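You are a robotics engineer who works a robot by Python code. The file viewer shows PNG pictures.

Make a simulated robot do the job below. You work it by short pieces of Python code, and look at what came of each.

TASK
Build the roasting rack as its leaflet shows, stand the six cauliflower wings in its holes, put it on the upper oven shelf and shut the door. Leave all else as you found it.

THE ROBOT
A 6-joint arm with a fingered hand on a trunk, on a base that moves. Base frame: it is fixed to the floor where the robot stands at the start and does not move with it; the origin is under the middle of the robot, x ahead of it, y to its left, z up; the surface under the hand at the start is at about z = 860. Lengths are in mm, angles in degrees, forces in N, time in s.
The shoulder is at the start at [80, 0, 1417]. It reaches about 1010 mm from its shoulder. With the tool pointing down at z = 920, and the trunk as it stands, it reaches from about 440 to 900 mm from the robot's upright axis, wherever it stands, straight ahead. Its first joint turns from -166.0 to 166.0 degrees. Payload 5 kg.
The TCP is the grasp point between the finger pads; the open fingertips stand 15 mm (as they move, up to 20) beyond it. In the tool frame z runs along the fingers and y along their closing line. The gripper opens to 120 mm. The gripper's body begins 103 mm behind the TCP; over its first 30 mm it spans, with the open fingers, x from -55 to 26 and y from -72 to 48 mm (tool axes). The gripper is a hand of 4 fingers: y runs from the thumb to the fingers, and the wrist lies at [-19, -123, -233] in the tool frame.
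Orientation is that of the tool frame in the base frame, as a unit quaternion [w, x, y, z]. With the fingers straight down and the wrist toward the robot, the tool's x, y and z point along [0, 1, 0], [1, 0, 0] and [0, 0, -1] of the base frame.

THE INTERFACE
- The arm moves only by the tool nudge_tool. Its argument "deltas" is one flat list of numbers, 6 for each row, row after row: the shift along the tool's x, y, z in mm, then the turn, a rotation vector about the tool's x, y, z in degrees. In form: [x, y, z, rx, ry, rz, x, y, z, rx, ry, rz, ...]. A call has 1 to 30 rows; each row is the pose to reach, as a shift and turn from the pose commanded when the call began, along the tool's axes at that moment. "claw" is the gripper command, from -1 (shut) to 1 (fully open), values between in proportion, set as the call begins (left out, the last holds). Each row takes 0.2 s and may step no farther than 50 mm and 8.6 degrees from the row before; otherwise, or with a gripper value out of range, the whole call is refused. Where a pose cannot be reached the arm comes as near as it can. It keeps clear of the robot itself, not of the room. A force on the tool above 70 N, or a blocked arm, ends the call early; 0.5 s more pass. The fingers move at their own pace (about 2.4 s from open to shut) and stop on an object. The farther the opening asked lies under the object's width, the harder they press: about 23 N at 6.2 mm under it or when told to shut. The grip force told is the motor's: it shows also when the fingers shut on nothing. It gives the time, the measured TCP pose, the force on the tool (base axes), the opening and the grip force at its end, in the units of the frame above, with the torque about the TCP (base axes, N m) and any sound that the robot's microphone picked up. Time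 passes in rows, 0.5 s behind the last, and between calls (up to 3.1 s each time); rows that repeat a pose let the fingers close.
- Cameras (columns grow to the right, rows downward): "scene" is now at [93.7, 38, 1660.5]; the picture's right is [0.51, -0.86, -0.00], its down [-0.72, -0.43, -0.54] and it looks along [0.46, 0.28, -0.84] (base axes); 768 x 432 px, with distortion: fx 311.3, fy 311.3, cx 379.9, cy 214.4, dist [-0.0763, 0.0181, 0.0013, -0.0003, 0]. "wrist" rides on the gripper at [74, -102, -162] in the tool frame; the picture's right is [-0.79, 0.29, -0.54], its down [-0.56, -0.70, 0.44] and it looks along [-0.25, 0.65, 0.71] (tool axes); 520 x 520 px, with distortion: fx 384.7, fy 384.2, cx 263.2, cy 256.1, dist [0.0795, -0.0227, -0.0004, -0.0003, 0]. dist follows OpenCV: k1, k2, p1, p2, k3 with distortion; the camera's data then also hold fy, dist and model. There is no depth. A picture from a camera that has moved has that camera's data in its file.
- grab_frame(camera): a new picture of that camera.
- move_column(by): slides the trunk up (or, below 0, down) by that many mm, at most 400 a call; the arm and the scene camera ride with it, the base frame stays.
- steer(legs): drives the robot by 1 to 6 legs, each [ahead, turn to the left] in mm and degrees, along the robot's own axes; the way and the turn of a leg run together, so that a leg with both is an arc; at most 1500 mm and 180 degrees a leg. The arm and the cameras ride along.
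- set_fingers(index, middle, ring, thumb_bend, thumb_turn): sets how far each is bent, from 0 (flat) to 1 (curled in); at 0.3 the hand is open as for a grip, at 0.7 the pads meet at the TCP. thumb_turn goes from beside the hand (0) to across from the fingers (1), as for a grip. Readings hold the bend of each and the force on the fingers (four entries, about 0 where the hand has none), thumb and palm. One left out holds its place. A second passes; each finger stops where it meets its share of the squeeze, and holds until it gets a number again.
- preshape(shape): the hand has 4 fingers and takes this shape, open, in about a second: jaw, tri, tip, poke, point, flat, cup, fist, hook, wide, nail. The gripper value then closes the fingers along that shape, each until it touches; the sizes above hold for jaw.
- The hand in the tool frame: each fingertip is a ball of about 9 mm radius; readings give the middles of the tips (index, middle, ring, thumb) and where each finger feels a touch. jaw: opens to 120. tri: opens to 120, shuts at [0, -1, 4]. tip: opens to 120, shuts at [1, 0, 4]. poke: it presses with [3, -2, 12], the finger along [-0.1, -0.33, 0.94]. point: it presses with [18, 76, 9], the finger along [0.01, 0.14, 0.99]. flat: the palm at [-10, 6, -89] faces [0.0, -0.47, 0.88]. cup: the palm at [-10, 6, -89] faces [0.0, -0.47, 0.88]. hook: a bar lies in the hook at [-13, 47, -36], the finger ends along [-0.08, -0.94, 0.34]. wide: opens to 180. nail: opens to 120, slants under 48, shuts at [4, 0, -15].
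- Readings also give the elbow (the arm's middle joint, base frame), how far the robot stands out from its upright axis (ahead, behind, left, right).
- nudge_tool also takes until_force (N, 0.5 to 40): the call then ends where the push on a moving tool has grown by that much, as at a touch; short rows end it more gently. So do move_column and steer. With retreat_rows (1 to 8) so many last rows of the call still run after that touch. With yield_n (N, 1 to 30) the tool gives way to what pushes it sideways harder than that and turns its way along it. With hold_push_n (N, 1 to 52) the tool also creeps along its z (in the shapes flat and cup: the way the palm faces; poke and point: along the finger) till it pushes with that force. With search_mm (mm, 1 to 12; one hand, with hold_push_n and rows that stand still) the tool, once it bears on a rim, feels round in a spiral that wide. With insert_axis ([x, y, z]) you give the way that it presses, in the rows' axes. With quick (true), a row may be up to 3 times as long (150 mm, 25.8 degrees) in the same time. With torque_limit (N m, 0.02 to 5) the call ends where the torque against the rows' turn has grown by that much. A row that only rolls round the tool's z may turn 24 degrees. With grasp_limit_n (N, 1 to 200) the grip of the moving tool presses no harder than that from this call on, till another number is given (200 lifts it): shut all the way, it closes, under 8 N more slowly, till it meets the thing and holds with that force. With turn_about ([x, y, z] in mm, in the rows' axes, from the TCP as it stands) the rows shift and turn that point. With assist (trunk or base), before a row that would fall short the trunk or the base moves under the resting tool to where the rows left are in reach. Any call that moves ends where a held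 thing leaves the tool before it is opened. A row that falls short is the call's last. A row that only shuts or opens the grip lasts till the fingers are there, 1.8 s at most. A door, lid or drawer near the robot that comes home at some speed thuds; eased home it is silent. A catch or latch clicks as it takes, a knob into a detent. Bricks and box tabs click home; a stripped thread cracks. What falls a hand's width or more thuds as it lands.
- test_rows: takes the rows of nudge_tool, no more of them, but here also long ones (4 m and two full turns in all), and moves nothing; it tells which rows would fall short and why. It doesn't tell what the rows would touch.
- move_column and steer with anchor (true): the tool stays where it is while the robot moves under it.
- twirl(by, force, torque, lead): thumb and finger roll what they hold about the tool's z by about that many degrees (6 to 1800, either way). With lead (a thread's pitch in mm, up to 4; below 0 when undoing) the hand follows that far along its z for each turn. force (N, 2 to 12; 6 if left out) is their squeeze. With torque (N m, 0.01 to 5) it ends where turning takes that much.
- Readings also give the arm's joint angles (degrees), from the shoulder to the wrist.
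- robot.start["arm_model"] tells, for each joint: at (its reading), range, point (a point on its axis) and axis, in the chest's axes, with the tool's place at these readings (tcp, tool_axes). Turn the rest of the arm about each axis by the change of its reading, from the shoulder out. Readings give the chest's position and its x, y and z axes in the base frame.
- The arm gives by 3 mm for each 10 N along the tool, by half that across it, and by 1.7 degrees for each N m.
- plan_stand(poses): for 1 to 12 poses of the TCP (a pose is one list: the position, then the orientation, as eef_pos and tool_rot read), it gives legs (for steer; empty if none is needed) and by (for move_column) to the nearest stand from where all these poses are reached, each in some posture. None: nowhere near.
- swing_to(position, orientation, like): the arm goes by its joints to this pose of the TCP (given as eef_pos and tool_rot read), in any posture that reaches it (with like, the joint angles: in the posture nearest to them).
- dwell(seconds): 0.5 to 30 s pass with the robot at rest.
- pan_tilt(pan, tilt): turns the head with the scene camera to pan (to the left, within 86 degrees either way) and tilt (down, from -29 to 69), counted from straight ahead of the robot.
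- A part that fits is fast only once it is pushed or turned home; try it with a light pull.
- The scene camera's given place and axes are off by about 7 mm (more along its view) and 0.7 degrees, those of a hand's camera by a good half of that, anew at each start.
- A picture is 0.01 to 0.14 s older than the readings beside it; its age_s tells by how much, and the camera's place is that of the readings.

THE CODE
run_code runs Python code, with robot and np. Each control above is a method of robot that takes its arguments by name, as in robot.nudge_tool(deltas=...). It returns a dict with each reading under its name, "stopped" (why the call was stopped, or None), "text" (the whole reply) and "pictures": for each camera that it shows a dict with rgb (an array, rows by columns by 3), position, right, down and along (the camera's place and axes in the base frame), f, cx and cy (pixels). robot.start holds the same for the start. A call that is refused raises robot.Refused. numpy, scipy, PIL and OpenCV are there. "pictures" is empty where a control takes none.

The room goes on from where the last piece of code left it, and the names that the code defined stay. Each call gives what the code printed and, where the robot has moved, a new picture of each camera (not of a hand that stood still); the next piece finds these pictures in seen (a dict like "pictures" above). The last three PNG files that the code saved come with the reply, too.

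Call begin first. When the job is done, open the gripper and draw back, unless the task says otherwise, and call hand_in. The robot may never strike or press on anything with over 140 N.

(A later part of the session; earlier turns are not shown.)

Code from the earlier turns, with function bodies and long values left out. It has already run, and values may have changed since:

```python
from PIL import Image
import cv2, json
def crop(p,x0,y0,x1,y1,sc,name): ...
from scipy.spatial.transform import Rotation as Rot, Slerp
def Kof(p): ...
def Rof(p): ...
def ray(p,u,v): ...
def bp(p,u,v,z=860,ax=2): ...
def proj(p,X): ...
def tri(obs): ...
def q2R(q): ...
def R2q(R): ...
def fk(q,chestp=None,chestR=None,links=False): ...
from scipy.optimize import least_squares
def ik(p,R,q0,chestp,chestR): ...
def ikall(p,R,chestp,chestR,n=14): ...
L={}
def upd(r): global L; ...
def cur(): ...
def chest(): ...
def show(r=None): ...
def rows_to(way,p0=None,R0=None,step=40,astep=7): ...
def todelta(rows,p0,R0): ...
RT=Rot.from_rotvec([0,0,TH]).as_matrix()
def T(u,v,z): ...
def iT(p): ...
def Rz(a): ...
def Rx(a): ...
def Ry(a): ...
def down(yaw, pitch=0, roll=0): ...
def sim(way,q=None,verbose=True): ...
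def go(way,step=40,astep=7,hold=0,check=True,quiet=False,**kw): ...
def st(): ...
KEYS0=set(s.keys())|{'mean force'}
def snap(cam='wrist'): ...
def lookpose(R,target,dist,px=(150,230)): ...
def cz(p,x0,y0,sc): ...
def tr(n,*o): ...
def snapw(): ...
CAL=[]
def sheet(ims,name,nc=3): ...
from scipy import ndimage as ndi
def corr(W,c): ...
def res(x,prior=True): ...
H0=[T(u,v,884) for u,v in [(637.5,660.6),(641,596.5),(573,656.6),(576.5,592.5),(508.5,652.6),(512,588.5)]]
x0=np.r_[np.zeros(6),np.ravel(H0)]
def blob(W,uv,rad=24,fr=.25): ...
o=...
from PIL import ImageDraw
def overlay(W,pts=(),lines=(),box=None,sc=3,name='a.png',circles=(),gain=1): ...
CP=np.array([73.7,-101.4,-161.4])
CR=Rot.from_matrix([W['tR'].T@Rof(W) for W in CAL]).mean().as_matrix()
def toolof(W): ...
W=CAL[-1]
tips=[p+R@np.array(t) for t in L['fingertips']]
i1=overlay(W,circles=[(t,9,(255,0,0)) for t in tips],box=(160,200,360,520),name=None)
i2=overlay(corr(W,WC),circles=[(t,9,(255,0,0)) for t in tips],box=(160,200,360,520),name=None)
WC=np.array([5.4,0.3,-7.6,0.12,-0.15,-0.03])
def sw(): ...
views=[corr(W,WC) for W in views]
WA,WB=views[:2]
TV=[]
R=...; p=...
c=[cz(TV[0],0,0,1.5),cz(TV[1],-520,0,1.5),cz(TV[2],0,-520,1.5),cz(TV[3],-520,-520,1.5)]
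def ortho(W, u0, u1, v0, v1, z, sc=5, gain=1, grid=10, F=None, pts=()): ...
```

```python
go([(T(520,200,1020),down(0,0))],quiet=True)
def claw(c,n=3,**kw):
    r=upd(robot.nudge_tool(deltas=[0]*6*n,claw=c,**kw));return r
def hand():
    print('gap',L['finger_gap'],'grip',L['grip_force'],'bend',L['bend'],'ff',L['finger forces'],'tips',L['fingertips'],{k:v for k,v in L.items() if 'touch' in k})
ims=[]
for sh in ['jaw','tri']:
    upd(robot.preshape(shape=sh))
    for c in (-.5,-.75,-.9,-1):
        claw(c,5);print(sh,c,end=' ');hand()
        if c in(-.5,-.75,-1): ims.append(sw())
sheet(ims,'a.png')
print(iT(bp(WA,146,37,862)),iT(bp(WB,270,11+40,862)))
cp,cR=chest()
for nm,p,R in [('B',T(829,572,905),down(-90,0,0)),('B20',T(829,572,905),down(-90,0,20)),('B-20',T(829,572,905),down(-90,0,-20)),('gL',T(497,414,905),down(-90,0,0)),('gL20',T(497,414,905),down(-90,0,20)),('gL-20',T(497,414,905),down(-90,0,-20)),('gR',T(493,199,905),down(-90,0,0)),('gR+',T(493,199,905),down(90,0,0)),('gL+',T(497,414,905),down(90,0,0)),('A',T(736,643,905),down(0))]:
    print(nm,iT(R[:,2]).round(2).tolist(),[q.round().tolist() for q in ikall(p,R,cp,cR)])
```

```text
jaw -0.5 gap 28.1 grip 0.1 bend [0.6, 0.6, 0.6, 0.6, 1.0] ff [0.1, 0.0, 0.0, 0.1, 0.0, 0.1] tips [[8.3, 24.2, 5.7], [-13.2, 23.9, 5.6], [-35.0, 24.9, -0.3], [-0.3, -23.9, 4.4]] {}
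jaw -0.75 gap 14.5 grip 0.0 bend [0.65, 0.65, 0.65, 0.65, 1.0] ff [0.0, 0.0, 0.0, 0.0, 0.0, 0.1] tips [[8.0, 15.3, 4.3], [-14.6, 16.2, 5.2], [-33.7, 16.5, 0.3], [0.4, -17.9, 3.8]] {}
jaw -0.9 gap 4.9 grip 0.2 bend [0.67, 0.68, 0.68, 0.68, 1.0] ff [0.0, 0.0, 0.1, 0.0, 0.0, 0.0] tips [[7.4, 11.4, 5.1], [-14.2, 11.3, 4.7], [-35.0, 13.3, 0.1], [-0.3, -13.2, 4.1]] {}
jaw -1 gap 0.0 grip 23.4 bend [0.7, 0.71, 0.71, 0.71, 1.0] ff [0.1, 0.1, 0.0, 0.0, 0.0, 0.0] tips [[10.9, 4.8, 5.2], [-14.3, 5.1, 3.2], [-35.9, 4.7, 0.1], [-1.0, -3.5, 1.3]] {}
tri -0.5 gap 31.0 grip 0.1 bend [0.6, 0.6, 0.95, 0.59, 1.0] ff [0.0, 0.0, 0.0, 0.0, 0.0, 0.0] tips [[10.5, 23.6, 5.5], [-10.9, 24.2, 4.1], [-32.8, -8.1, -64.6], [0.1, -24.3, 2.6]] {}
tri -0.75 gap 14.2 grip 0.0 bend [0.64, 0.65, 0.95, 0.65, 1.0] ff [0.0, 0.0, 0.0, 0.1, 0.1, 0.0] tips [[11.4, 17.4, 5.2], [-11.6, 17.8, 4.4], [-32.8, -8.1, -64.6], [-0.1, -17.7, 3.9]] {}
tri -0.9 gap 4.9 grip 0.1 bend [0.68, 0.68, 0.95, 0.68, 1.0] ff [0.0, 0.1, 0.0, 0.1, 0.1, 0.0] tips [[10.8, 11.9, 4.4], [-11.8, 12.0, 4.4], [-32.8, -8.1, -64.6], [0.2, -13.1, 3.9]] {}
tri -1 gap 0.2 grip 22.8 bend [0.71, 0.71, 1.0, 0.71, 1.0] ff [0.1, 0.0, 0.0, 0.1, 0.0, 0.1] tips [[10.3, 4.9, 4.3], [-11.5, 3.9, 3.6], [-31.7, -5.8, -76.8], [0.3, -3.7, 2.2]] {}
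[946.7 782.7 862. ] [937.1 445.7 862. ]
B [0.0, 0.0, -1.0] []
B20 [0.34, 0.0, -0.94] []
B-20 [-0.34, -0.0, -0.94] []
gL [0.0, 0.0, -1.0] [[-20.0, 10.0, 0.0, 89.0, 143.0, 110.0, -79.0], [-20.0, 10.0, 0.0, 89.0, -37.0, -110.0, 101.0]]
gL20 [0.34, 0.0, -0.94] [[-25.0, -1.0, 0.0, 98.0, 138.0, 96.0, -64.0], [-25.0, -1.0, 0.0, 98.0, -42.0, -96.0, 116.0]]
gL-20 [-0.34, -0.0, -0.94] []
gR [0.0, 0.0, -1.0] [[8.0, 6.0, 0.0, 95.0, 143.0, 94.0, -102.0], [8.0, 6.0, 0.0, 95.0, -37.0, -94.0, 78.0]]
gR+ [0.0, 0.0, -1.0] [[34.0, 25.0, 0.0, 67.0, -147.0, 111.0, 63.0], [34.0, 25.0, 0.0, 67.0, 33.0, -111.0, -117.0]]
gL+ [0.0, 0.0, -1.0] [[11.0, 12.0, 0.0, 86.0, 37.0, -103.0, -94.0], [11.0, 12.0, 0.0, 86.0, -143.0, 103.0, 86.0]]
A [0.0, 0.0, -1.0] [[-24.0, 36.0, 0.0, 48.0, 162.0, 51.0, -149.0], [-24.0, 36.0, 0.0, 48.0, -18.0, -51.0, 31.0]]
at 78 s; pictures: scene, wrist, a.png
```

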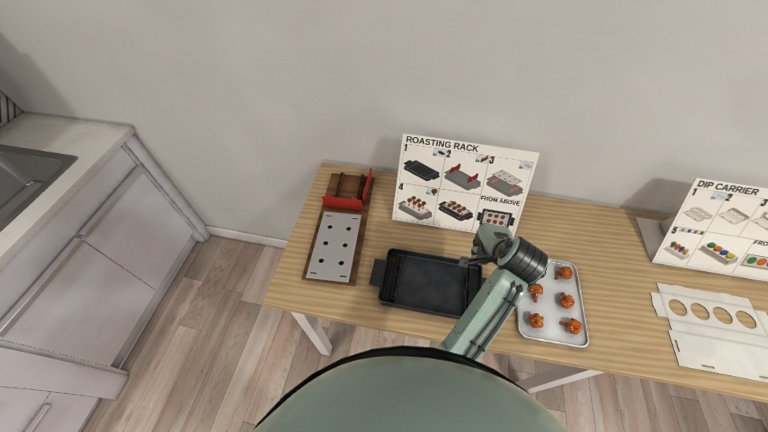

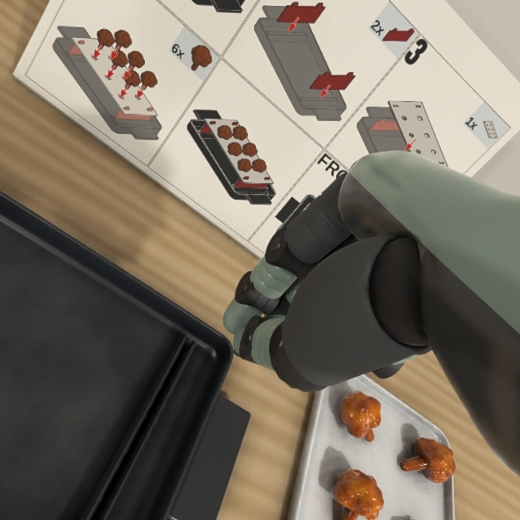

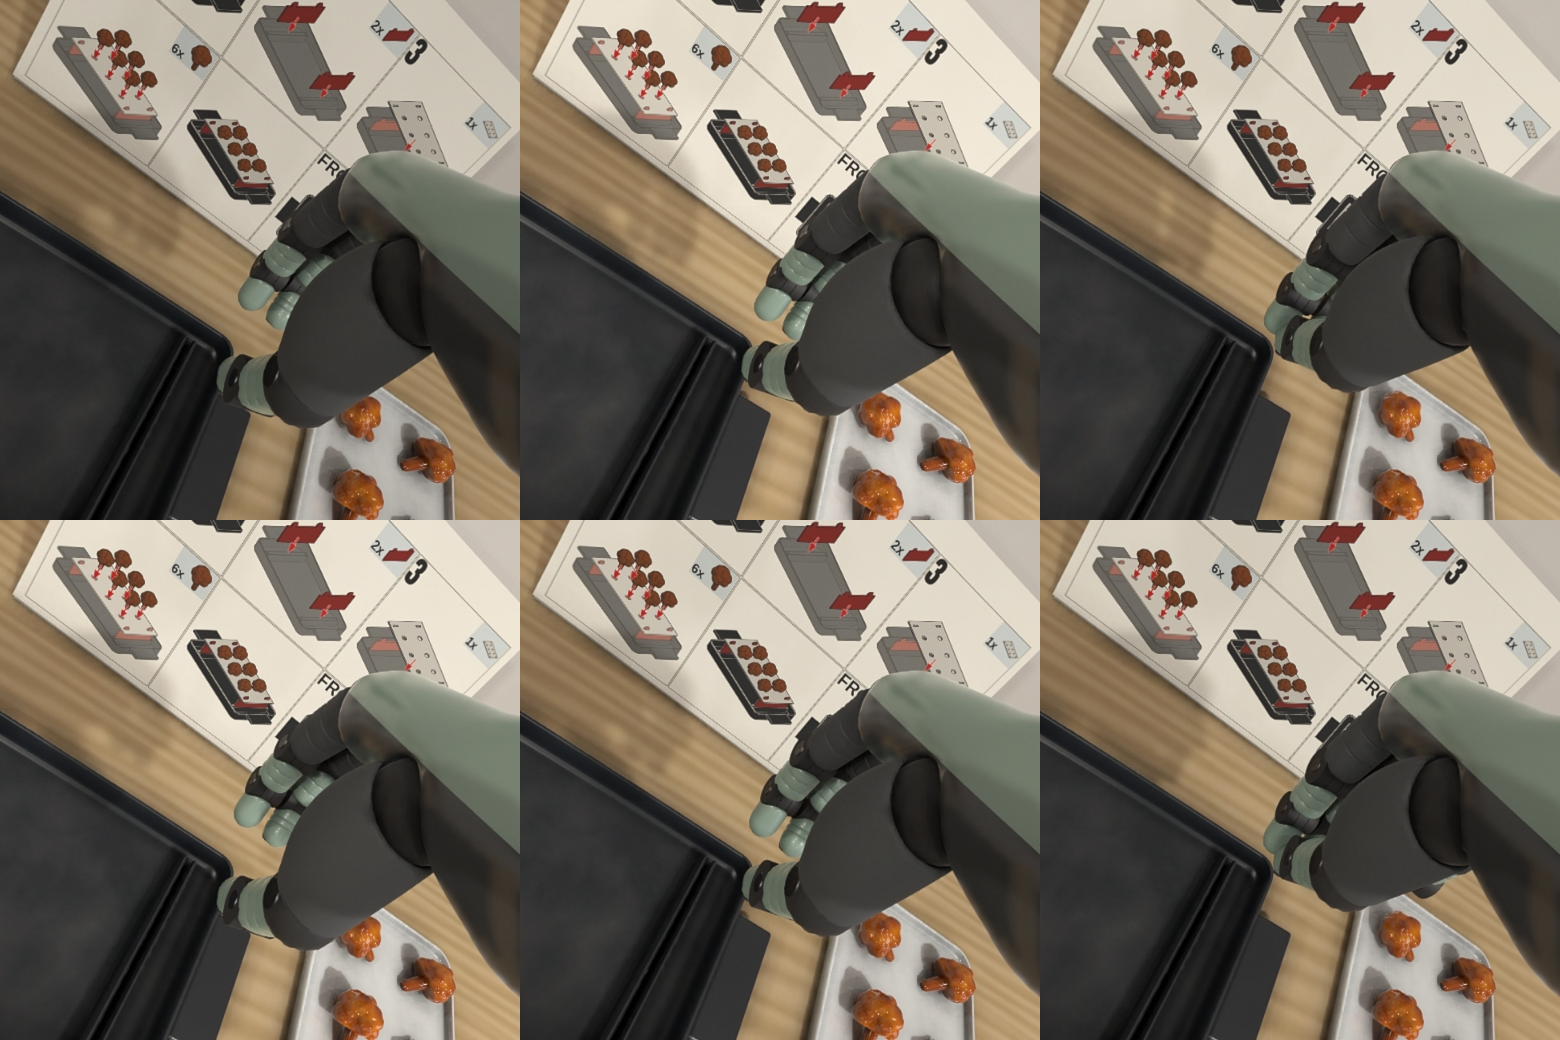

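```python
from scipy.optimize import minimize
def redmask(W):
    f=W['rgb'].astype(float)+4;r,g,b=f[...,0],f[...,1],f[...,2]
    x=(r-g)/(r+g+b)-1.6*np.maximum(g-b,0)/(r+g+b)
    return np.clip((x-.10)/.14,0,1)*(r>35)
def handmask_open():
    m=np.zeros((520,520),np.uint8)
    cv2.fillPoly(m,[np.array([(520,190),(400,146),(355,152),(298,195),(256,235),(260,262),(288,282),(250,380),(205,410),(175,480),(180,512),(215,512),(320,445),(430,360),(520,490)])],1);return m
HM=handmask_open()
def supparts(d):
    Ln,Hh,th,tc,tw,tH=d
    def box(x0,x1,z0,z1,ch=0): return np.array([[x,y,z] for y in(-th/2,th/2) for x,z in [(x0,z0),(x1,z0),(x0,z1-ch*1.5),(x1,z1-ch*1.5),(x0+ch,z1),(x1-ch,z1)]])
    return [box(-Ln/2,Ln/2,0,Hh),box(tc-tw/2,tc+tw/2,Hh-1,Hh+tH,2),box(-tc-tw/2,-tc+tw/2,Hh-1,Hh+tH,2)]
def render(W,parts,ss=2):
    m=np.zeros((520*ss,520*ss),np.uint8)
    for P in parts:
        c=(P-W['position'])@Rof(W)
        if (c[:,2]<20).any() or (np.abs(c[:,:2]/c[:,2:]).max()>1.3): continue
        uv=proj(W,P);h=cv2.convexHull((((uv+.5)*ss-.5)*16).astype(np.int32));cv2.fillConvexPoly(m,h,255,cv2.LINE_AA,4)
    m=cv2.erode(m,np.ones((2,2),np.uint8)) if 0 else m
    return cv2.resize(m,(520,520),interpolation=cv2.INTER_AREA)/255.
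def place(parts,p,R): return [P@R.T+p for P in parts]
use=[0,1,2,3,6,7,8];RM={i:redmask(views[i]) for i in use}
def scene_parts(x):
    d=x[7:13];pr=supparts(d)
    return place(pr,T(x[0],x[1],x[6]),RT@Rz(x[2]))+place(pr,T(x[3],x[4],x[6]),RT@Rz(x[5]))
def rs(x):
    P=scene_parts(x);return np.concatenate([cv2.GaussianBlur((render(views[i],P)-RM[i])*(1-HM),(0,0),1.2)[::2,::2].ravel() for i in use])
def gn(f,x,h,it=8):
    x=np.array(x,float);h=np.array(h,float)
    for k in range(it):
        r=f(x);J=np.stack([(f(x+np.eye(len(x))[i]*h[i])-f(x-np.eye(len(x))[i]*h[i]))/2 for i in range(len(x))],1)
        dx=-np.linalg.solve(J.T@J+1e-3*np.eye(len(x)),J.T@r)*h
        best=min([(np.sum(f(x+dx*a)**2),a) for a in (.5,1,2,4)]);x=x+dx*best[1]
    return x,best[0]
import time;t0=time.time()
xs,e=gn(rs,[737,643,91.5,829,572,0,872,136,47,4,45.5,20,8],[.5]*13,6);print(xs.round(2).tolist(),e,time.time()-t0)
P=scene_parts(xs)
sheet([np.uint8(np.dstack([RM[i],render(views[i],P),RM[i]*0+HM*.3])*255) for i in use[:6]],'a.png')
```

```text
[736.37, 639.77, 91.35, 829.2, 569.12, -1.61, 868.64, 138.91, 51.29, 3.31, 45.77, 17.31, 11.35] 409.4548006711427 8.694599390029907
at 78 s; pictures: a.png
```

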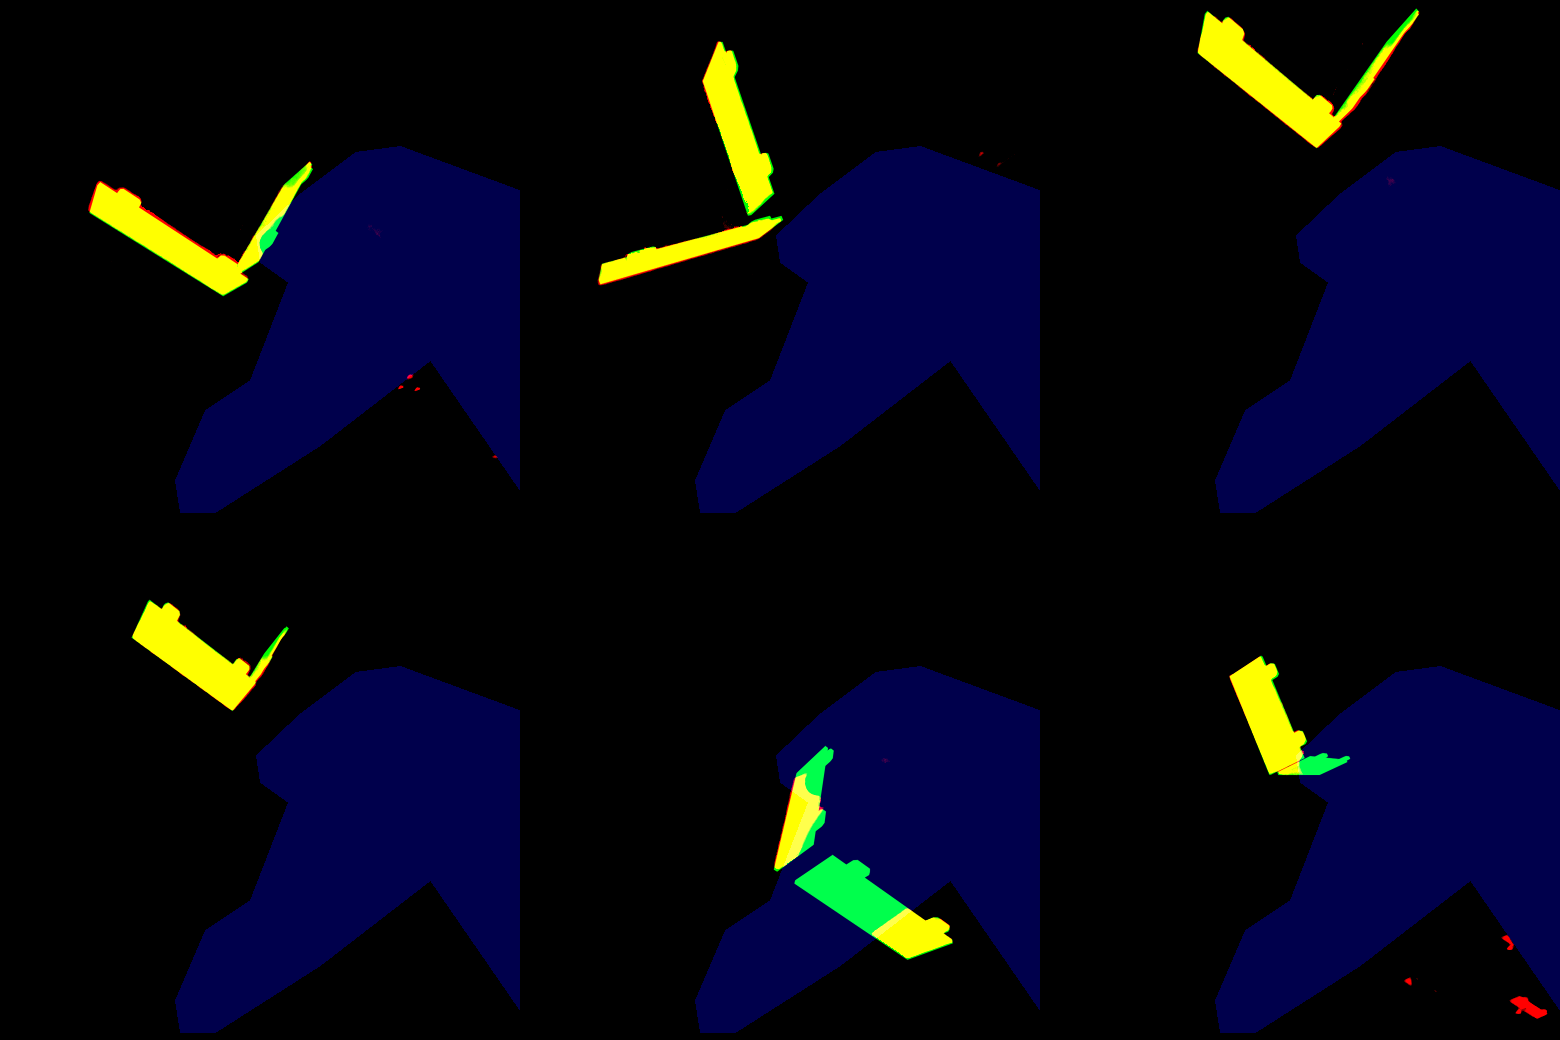

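```python
SD=xs[7:13].copy()
RA=down(1.35)
go([(T(560,450,1030),down(0)),(T(640,640,1010),RA),(T(736.9,639.8,965),RA)],claw=-.45,hold=2)
def fitsup(W,p,R,mask,free=(0,1,5),it=4):
    rm=redmask(W);pr=supparts(SD)
    def pose(y):
        x=np.zeros(6);x[list(free)]=y;return p+R@x[:3],R@Rot.from_rotvec(np.radians(x[3:])).as_matrix()
    f=lambda y:cv2.GaussianBlur((render(W,place(pr,*pose(y)))-rm)*mask,(0,0),1.2).ravel()
    y,e=gn(f,np.zeros(len(free)),[.5]*len(free),it);return pose(y),y,e
def suplines(p,R):
    Ln,Hh,th,tc,tw,tH=SD
    o=[(-Ln/2,0),(Ln/2,0),(Ln/2,Hh),(tc+tw/2,Hh),(tc+tw/2-1,Hh+tH),(tc-tw/2+1,Hh+tH),(tc-tw/2,Hh),(-tc+tw/2,Hh),(-tc+tw/2-1,Hh+tH),(-tc-tw/2+1,Hh+tH),(-tc-tw/2,Hh),(-Ln/2,Hh),(-Ln/2,0)]
    return [[p+R@np.array([x,y,z]) for x,z in o] for y in(-2,2)]
W=sw();pA,RAs=T(xs[0],xs[1],xs[6]),RT@Rz(xs[2])
overlay(W,lines=suplines(pA,RAs),box=(40,180,360,500),circles=[(W['tp']+W['tR']@np.array(t),9,(255,255,0)) for t in L['fingertips']]);print(iT(W['tp']))
```

```text
t 81.8 uvz [738.8 639.8 964.6] y [1.0, 0.018, -0.006] z [-0.006, 0.0, -1.0] F [ 0.5  0.2 -0.3] T [0.03, 0.01, -0.02] gap 30.6 grip 0.0 q [-23.0, 35.0, 0.0, 60.0, -15.0, -62.0, 25.0] stop None {"joints allow a turn about the tool's z of": [50.0, -70.0]}
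[737.5 641.6 965.6]
at 82 s; pictures: scene, wrist, a.png
```

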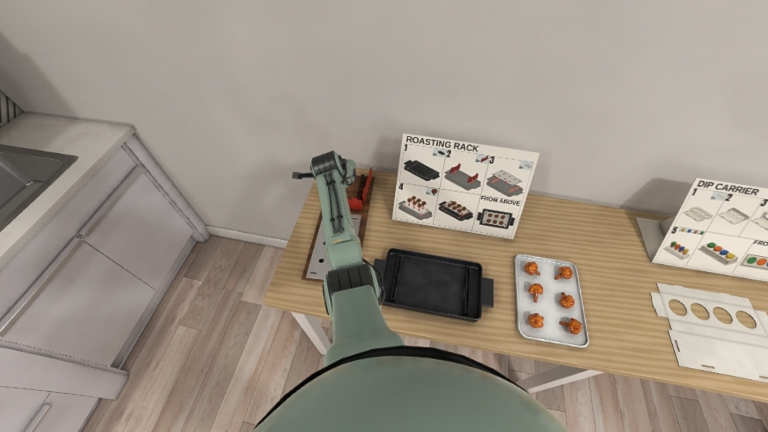

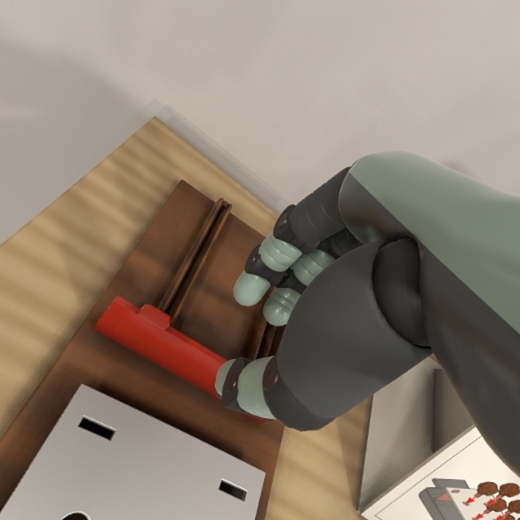

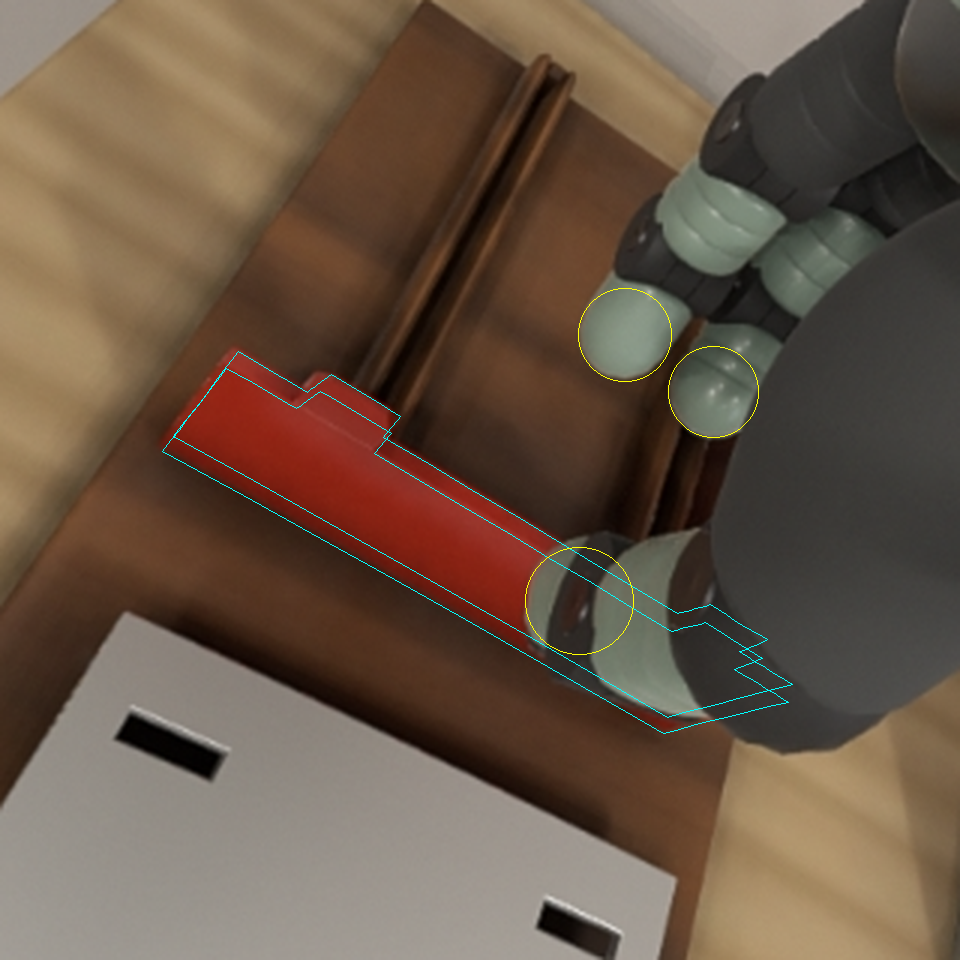

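```python
CMD=None
def getcmd():
    return CMD if CMD is not None else cur()
def setcmd(p=None,R=None):
    global CMD
    CMD=None if p is None else (np.array(p,float),R)
def go(way,step=40,astep=7,hold=0,check=True,quiet=False,blend=.35,**kw):
    if check:
        e,_=sim(way,verbose=False)
        if e>3: sim(way); raise Exception('unreachable')
    p0,R0=getcmd()
    if np.linalg.norm(p0-cur()[0])>15: setcmd();p0,R0=cur()
    rows=rows_to(way,p0,R0,step=step,astep=astep); rows+= [rows[-1]]*hold
    while rows:
        p0,R0=getcmd(); n=len(rows) if len(rows)<=30 else int(np.ceil(len(rows)/np.ceil(len(rows)/30)))
        r=upd(robot.nudge_tool(deltas=todelta(rows[:n],p0,R0),**kw)); pe,Re=rows[n-1]; rows=rows[n:]
        pm,Rm=cur()
        if r['stopped'] or any(k in kw for k in('yield_n','hold_push_n','assist')) or np.linalg.norm(pm-pe)>12: setcmd()
        else:
            b=blend if np.linalg.norm(r['ft_force'])<3 else 0
            setcmd(pe+b*(pm-pe),Re@Rot.from_rotvec(b*Rot.from_matrix(Re.T@Rm).as_rotvec()).as_matrix())
        if r['stopped']: break
    if not quiet: st()
    return r
def rel(du=0,dv=0,dz=0,**kw):
    p,R=getcmd();return go([(p+T(du,dv,dz),R)],**kw)
KEYS0|={"joints allow a turn about the tool's z of"}
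setcmd(T(737.7,640.5,965),RA)
go([(T(736.9,640,935),RA),(T(736.9,640,909),RA)],step=10,hold=1)
W=sw();overlay(W,lines=suplines(pA,RAs),box=(0,150,360,500),circles=[(W['tp']+W['tR']@np.array(t),9,(255,255,0)) for t in L['fingertips']]);print(iT(W['tp']))
m=np.ones((520,520));m[:,205:]=0
(pp,RR),y,e=fitsup(W,pA,RAs,m,free=(0,1,2));print(y,e,W['tR'].T@(pp-W['tp']));hand()
```

```text
t 83.5 uvz [736.  639.6 910.5] y [1.0, 0.018, -0.006] z [-0.006, 0.0, -1.0] F [-0.2  0.4 -0.2] T [-0.01, 0.0, -0.04] gap 30.6 grip 0.1 q [-23.0, 36.0, 0.0, 49.0, -17.0, -52.0, 28.0] stop None 
[737.2 640.6 909.5]
[ 0.5 -1.   2.2] 3.5036613263406156 [-0.3  0.2 38.7]
gap 30.6 grip 0.1 bend [0.59, 0.59, 0.95, 0.6, 1.0] ff [0.1, 0.0, 0.0, 0.1, 0.0, 0.0] tips [[10.7, 24.8, 4.9], [-10.8, 24.8, 4.1], [-33.5, -8.4, -64.6], [0.2, -26.3, 4.2]] {}
at 84 s; pictures: scene, wrist, a.png
```

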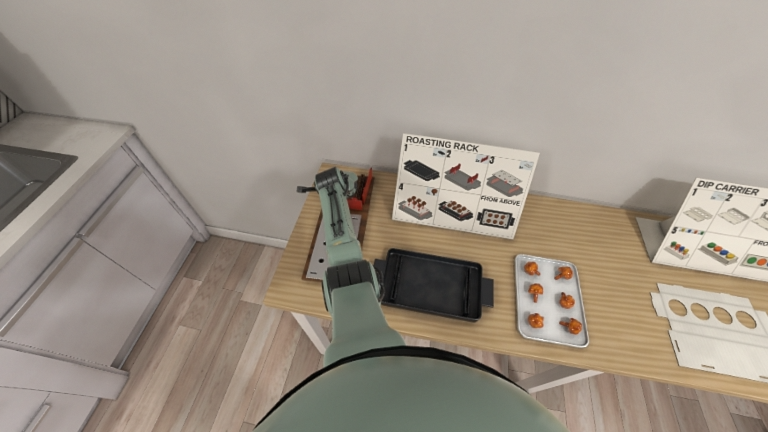

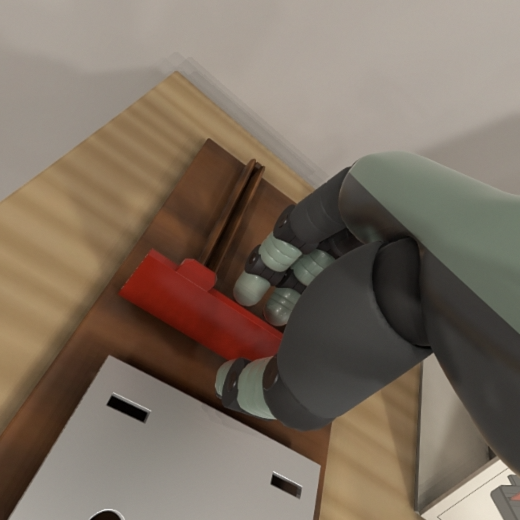

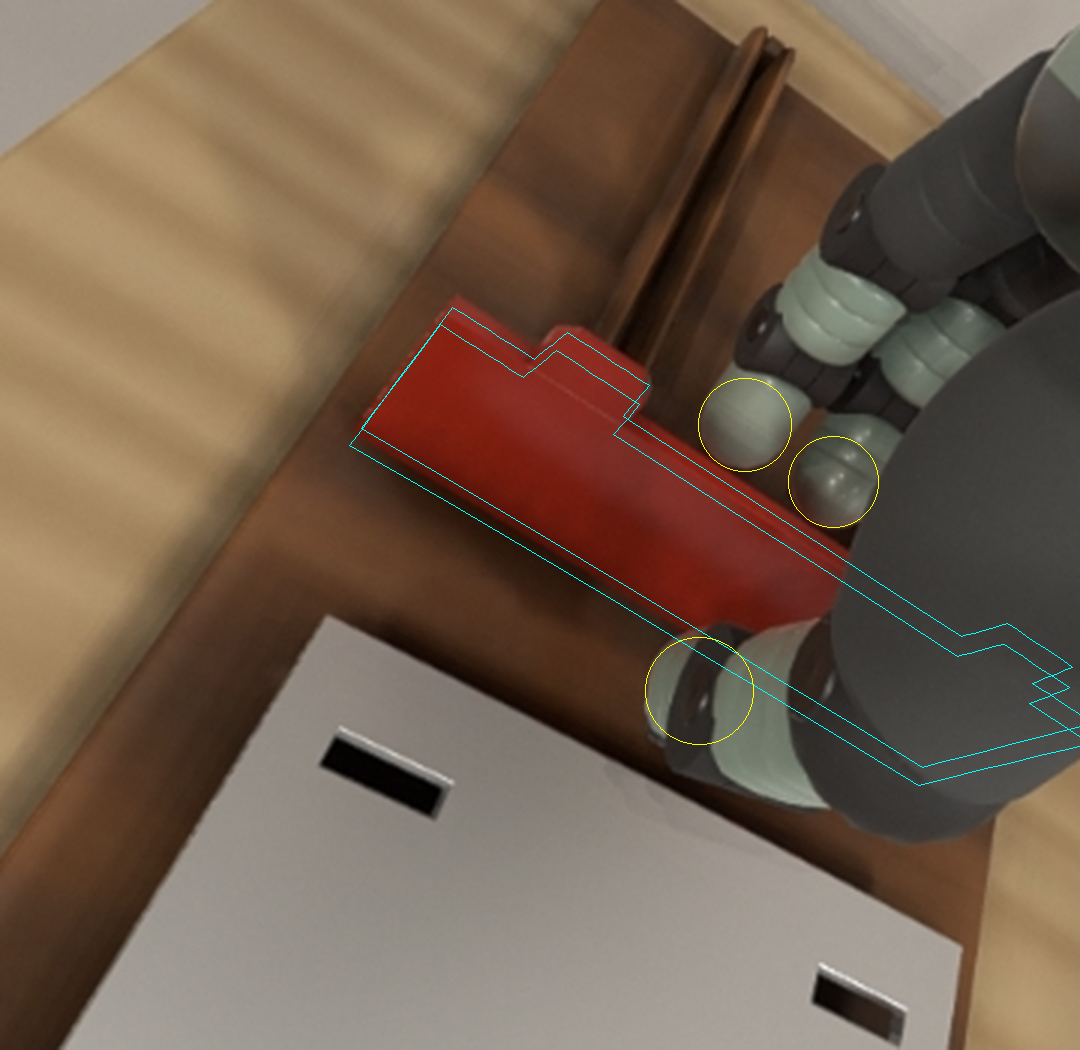

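```python
rel(.5,0,0,claw=-.82,hold=2,quiet=True);hand()
claw(-1,6,grasp_limit_n=15);hand();st()
W=sw();(pp,RR),y,e=fitsup(W,pA,RAs,m,free=(0,1,2));print(y,e,W['tR'].T@(pp-W['tp']))
rel(0,0,25,step=6);hand()
W=sw();(pp,RR),y,e=fitsup(W,pp+[0,0,25],RAs,m,free=(0,1,2));print(y,e,W['tR'].T@(pp-W['tp']))
overlay(W,lines=suplines(pp,RR),box=(0,150,360,500));
```

```text
gap 9.4 grip 0.0 bend [0.66, 0.66, 0.95, 0.67, 1.0] ff [0.1, 0.1, 0.0, 0.0, 0.0, 0.0] tips [[10.9, 14.1, 5.3], [-10.5, 15.1, 5.3], [-33.5, -8.4, -64.6], [0.1, -16.5, 3.3]] {}
gap 0.0 grip 15.0 bend [0.7, 0.7, 1.0, 0.7, 1.0] ff [7.4, 6.8, 0.0, 0.0, 14.0, 0.1] tips [[11.3, 7.8, 4.9], [-12.1, 9.2, 3.9], [-33.5, -5.8, -77.3], [-0.4, -9.4, 3.5]] {'touch': [[10.6, 1.7, 4.3], [-11.7, 1.6, 4.0], None, [-0.3, -1.6, 4.4]]}
t 86.8 uvz [735.8 639.5 910.4] y [1.0, 0.018, -0.003] z [-0.003, 0.0, -1.0] F [ 0.  -0.   0.1] T [0.01, -0.02, 0.0] gap 0.0 grip 15.0 q [-23.0, 36.0, 0.0, 49.0, -17.0, -52.0, 28.0] stop None {'touch': [[10.6, 1.7, 4.3], [-11.7, 1.6, 4.0], None, [-0.3, -1.6, 4.4]]}
[ 0.5  7.8 16.4] 25.683597136592134 [-0.2 -8.3 24.4]
t 88.3 uvz [736.5 640.9 935. ] y [1.0, 0.018, -0.006] z [-0.006, 0.0, -1.0] F [-0.7 -0.8  0.1] T [-0.02, -0.04, -0.01] gap 0.1 grip 15.1 q [-23.0, 35.0, 0.0, 55.0, -16.0, -56.0, 27.0] stop None {'touch': [[10.2, 1.9, 4.0], [-12.6, 2.1, 3.4], None, [-0.5, -2.1, 3.7]]}
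gap 0.1 grip 15.1 bend [0.7, 0.7, 1.0, 0.7, 1.0] ff [7.6, 6.9, 0.0, 0.0, 14.2, 0.0] tips [[11.3, 7.8, 4.9], [-12.1, 9.2, 3.9], [-32.5, -4.1, -76.8], [-0.4, -9.4, 3.5]] {'touch': [[10.2, 1.9, 4.0], [-12.6, 2.1, 3.4], None, [-0.5, -2.1, 3.7]]}
[-0.7 -1.4 -1.9] 23.00270488762426 [-0.2 -7.5 25.8]
at 88 s; pictures: scene, wrist, a.png
```

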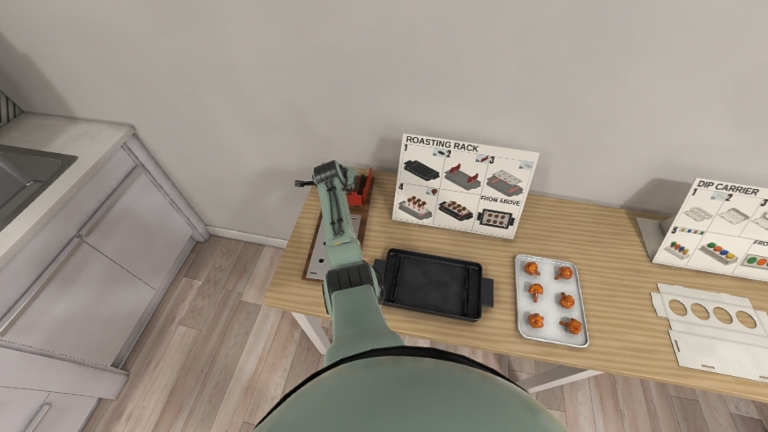

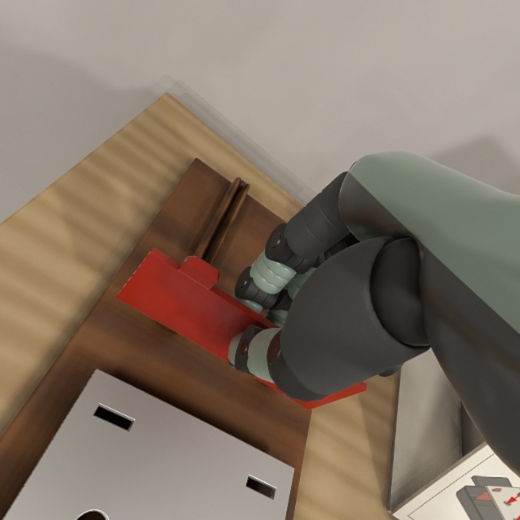

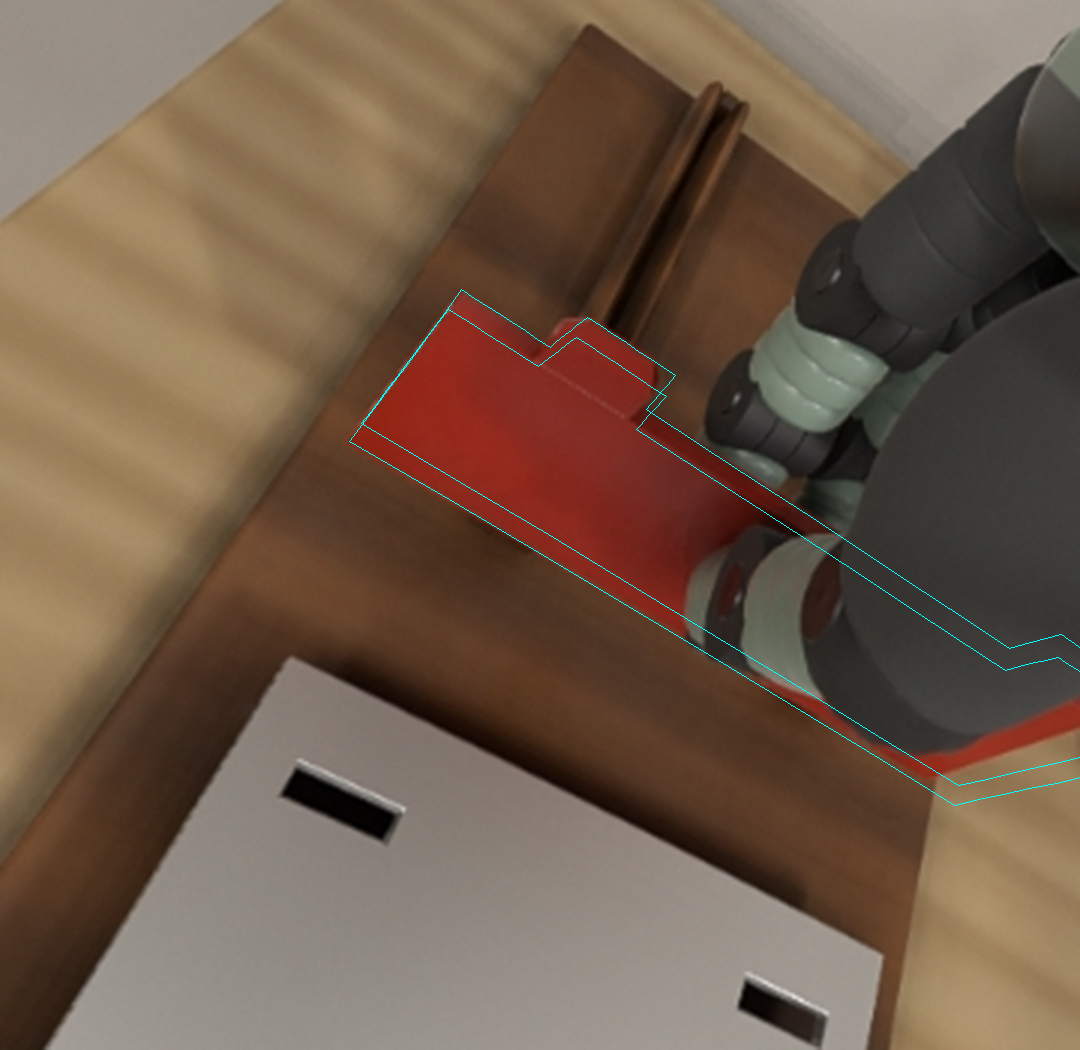

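```python
HC=np.zeros((520,520),np.uint8)
cv2.fillPoly(HC,[np.array([(520,190),(400,146),(355,152),(275,222),(232,280),(234,305),(248,322),(226,340),(226,364),(250,381),(285,398),(312,403),(340,394),(380,376),(430,352),(520,490)])],1)
def inhand(W,x0=(0,39,0,0,0),mask=None,show=True,name='a.png'):
    # params: x offset, z of base, tilt about x, about y, about z; plane passes through (y0,z=4)
    rm=redmask(W);pr=supparts(SD);mask=1-HC if mask is None else mask
    def pose_t(x):
        Rr=Rot.from_rotvec(np.radians(x[2:5])).as_matrix()@np.diag([1,-1,-1.])
        return np.array([0,x[5],4.])+Rr@np.array([x[0],0,-(x[1]-4)]),Rr
    def f(x):
        p,R=pose_t(x);return np.r_[cv2.GaussianBlur((render(W,place(pr,W['tp']+W['tR']@p,W['tR']@R))-rm)*mask,(0,0),1.2).ravel(),x[5]*1.5]
    x,e=gn(f,list(x0)+[0],[.5,.5,.7,.4,.4,.3],8);p,R=pose_t(x)
    print('inhand',x.round(2).tolist(),round(e,1),'base',p)
    if show: overlay(W,lines=suplines(W['tp']+W['tR']@p,W['tR']@R),box=(80,200,400,460),sc=4,name=name)
    return p,R
go([(T(700,640,1000),RA)],quiet=True)
W=sw();hp,hR=inhand(W)
```

```text
inhand [-0.6, 37.99, 3.03, 0.36, -1.36, 0.84] 64.4 base [-0.4 -0.9 37.9]
at 89 s; pictures: scene, wrist, a.png
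```

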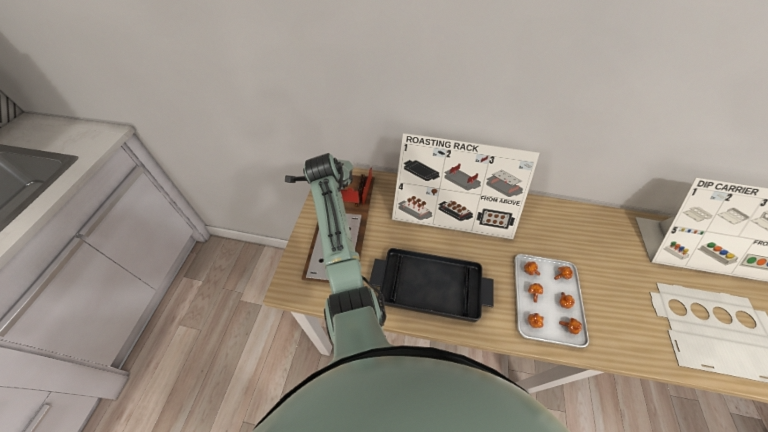

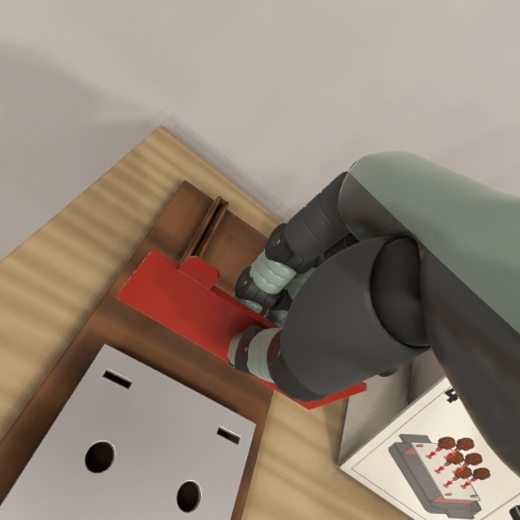

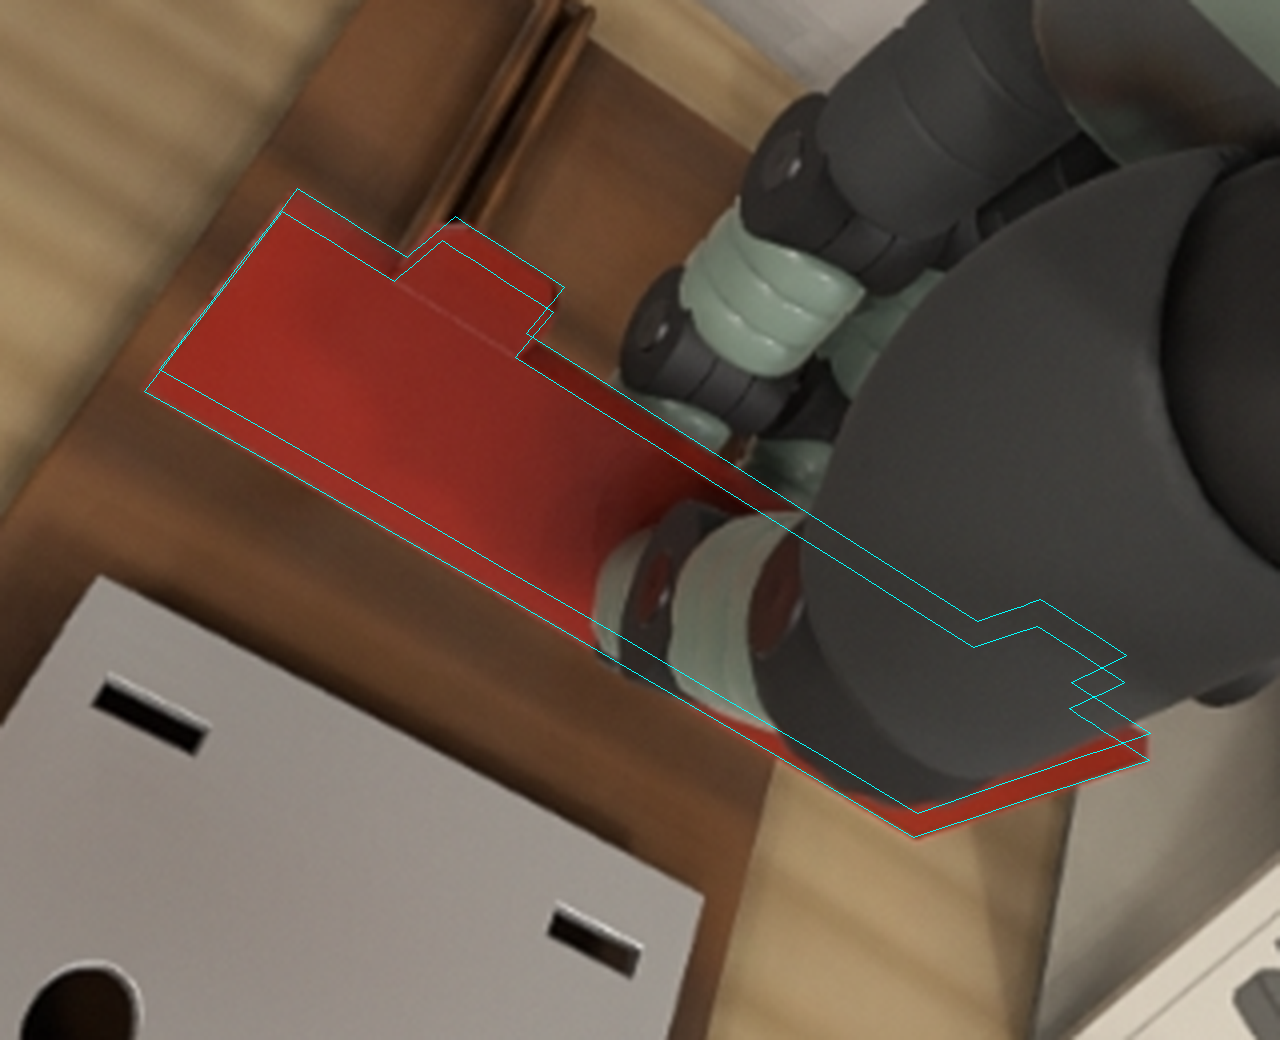

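```python
def toolfor(p,R): 
    Rt=R@hR.T;return p-Rt@hp,Rt
RgL=RT@Rz(180-1.4)
ph,Rh=toolfor(T(498.5,414,915),RgL)
print(iT(ph))
go([(T(560,520,1000),down(30)),(T(510,440,975),down(70)),(ph,Rh)],hold=1)
W=sw();G1=W;hp,hR=inhand(W,(-.6,38,3,.4,-1.4),show=False)
def groovelines(uc,vc,yaw,z):
    return [[T(uc,vc,z)+RT@Rz(yaw)@np.array([x,y,0]) for x in(-72.5,72.5)] for y in(-4.85,4.85)]
overlay(W,lines=groovelines(498.5,414,-1.3,885),box=(40,200,400,500),sc=3.5,gain=2)
sheet([ortho(V,405,595,390,440,885,6,2.2) for V in (TV[0],TV[1],G1)],'b.png',3)
```

```text
[497.8 413.  952.9]
t 92.5 uvz [498.9 412.1 952.6] y [0.051, 0.997, 0.056] z [0.003, 0.056, -0.998] F [-0.1 -0.2 -1.1] T [-0.03, 0.03, -0.01] gap 0.1 grip 15.3 q [13.0, 13.0, 0.0, 92.0, 42.0, -108.0, -88.0] stop None {'touch': [[11.2, 2.6, 3.9], [-12.1, 1.9, 3.7], None, [0.5, -2.1, 4.3]]}
inhand [-0.43, 38.65, 4.15, 1.06, -1.5, 0.67] 61.6 base [ 0.2 -1.8 38.6]
at 92 s; pictures: scene, wrist, a.png, b.png
```

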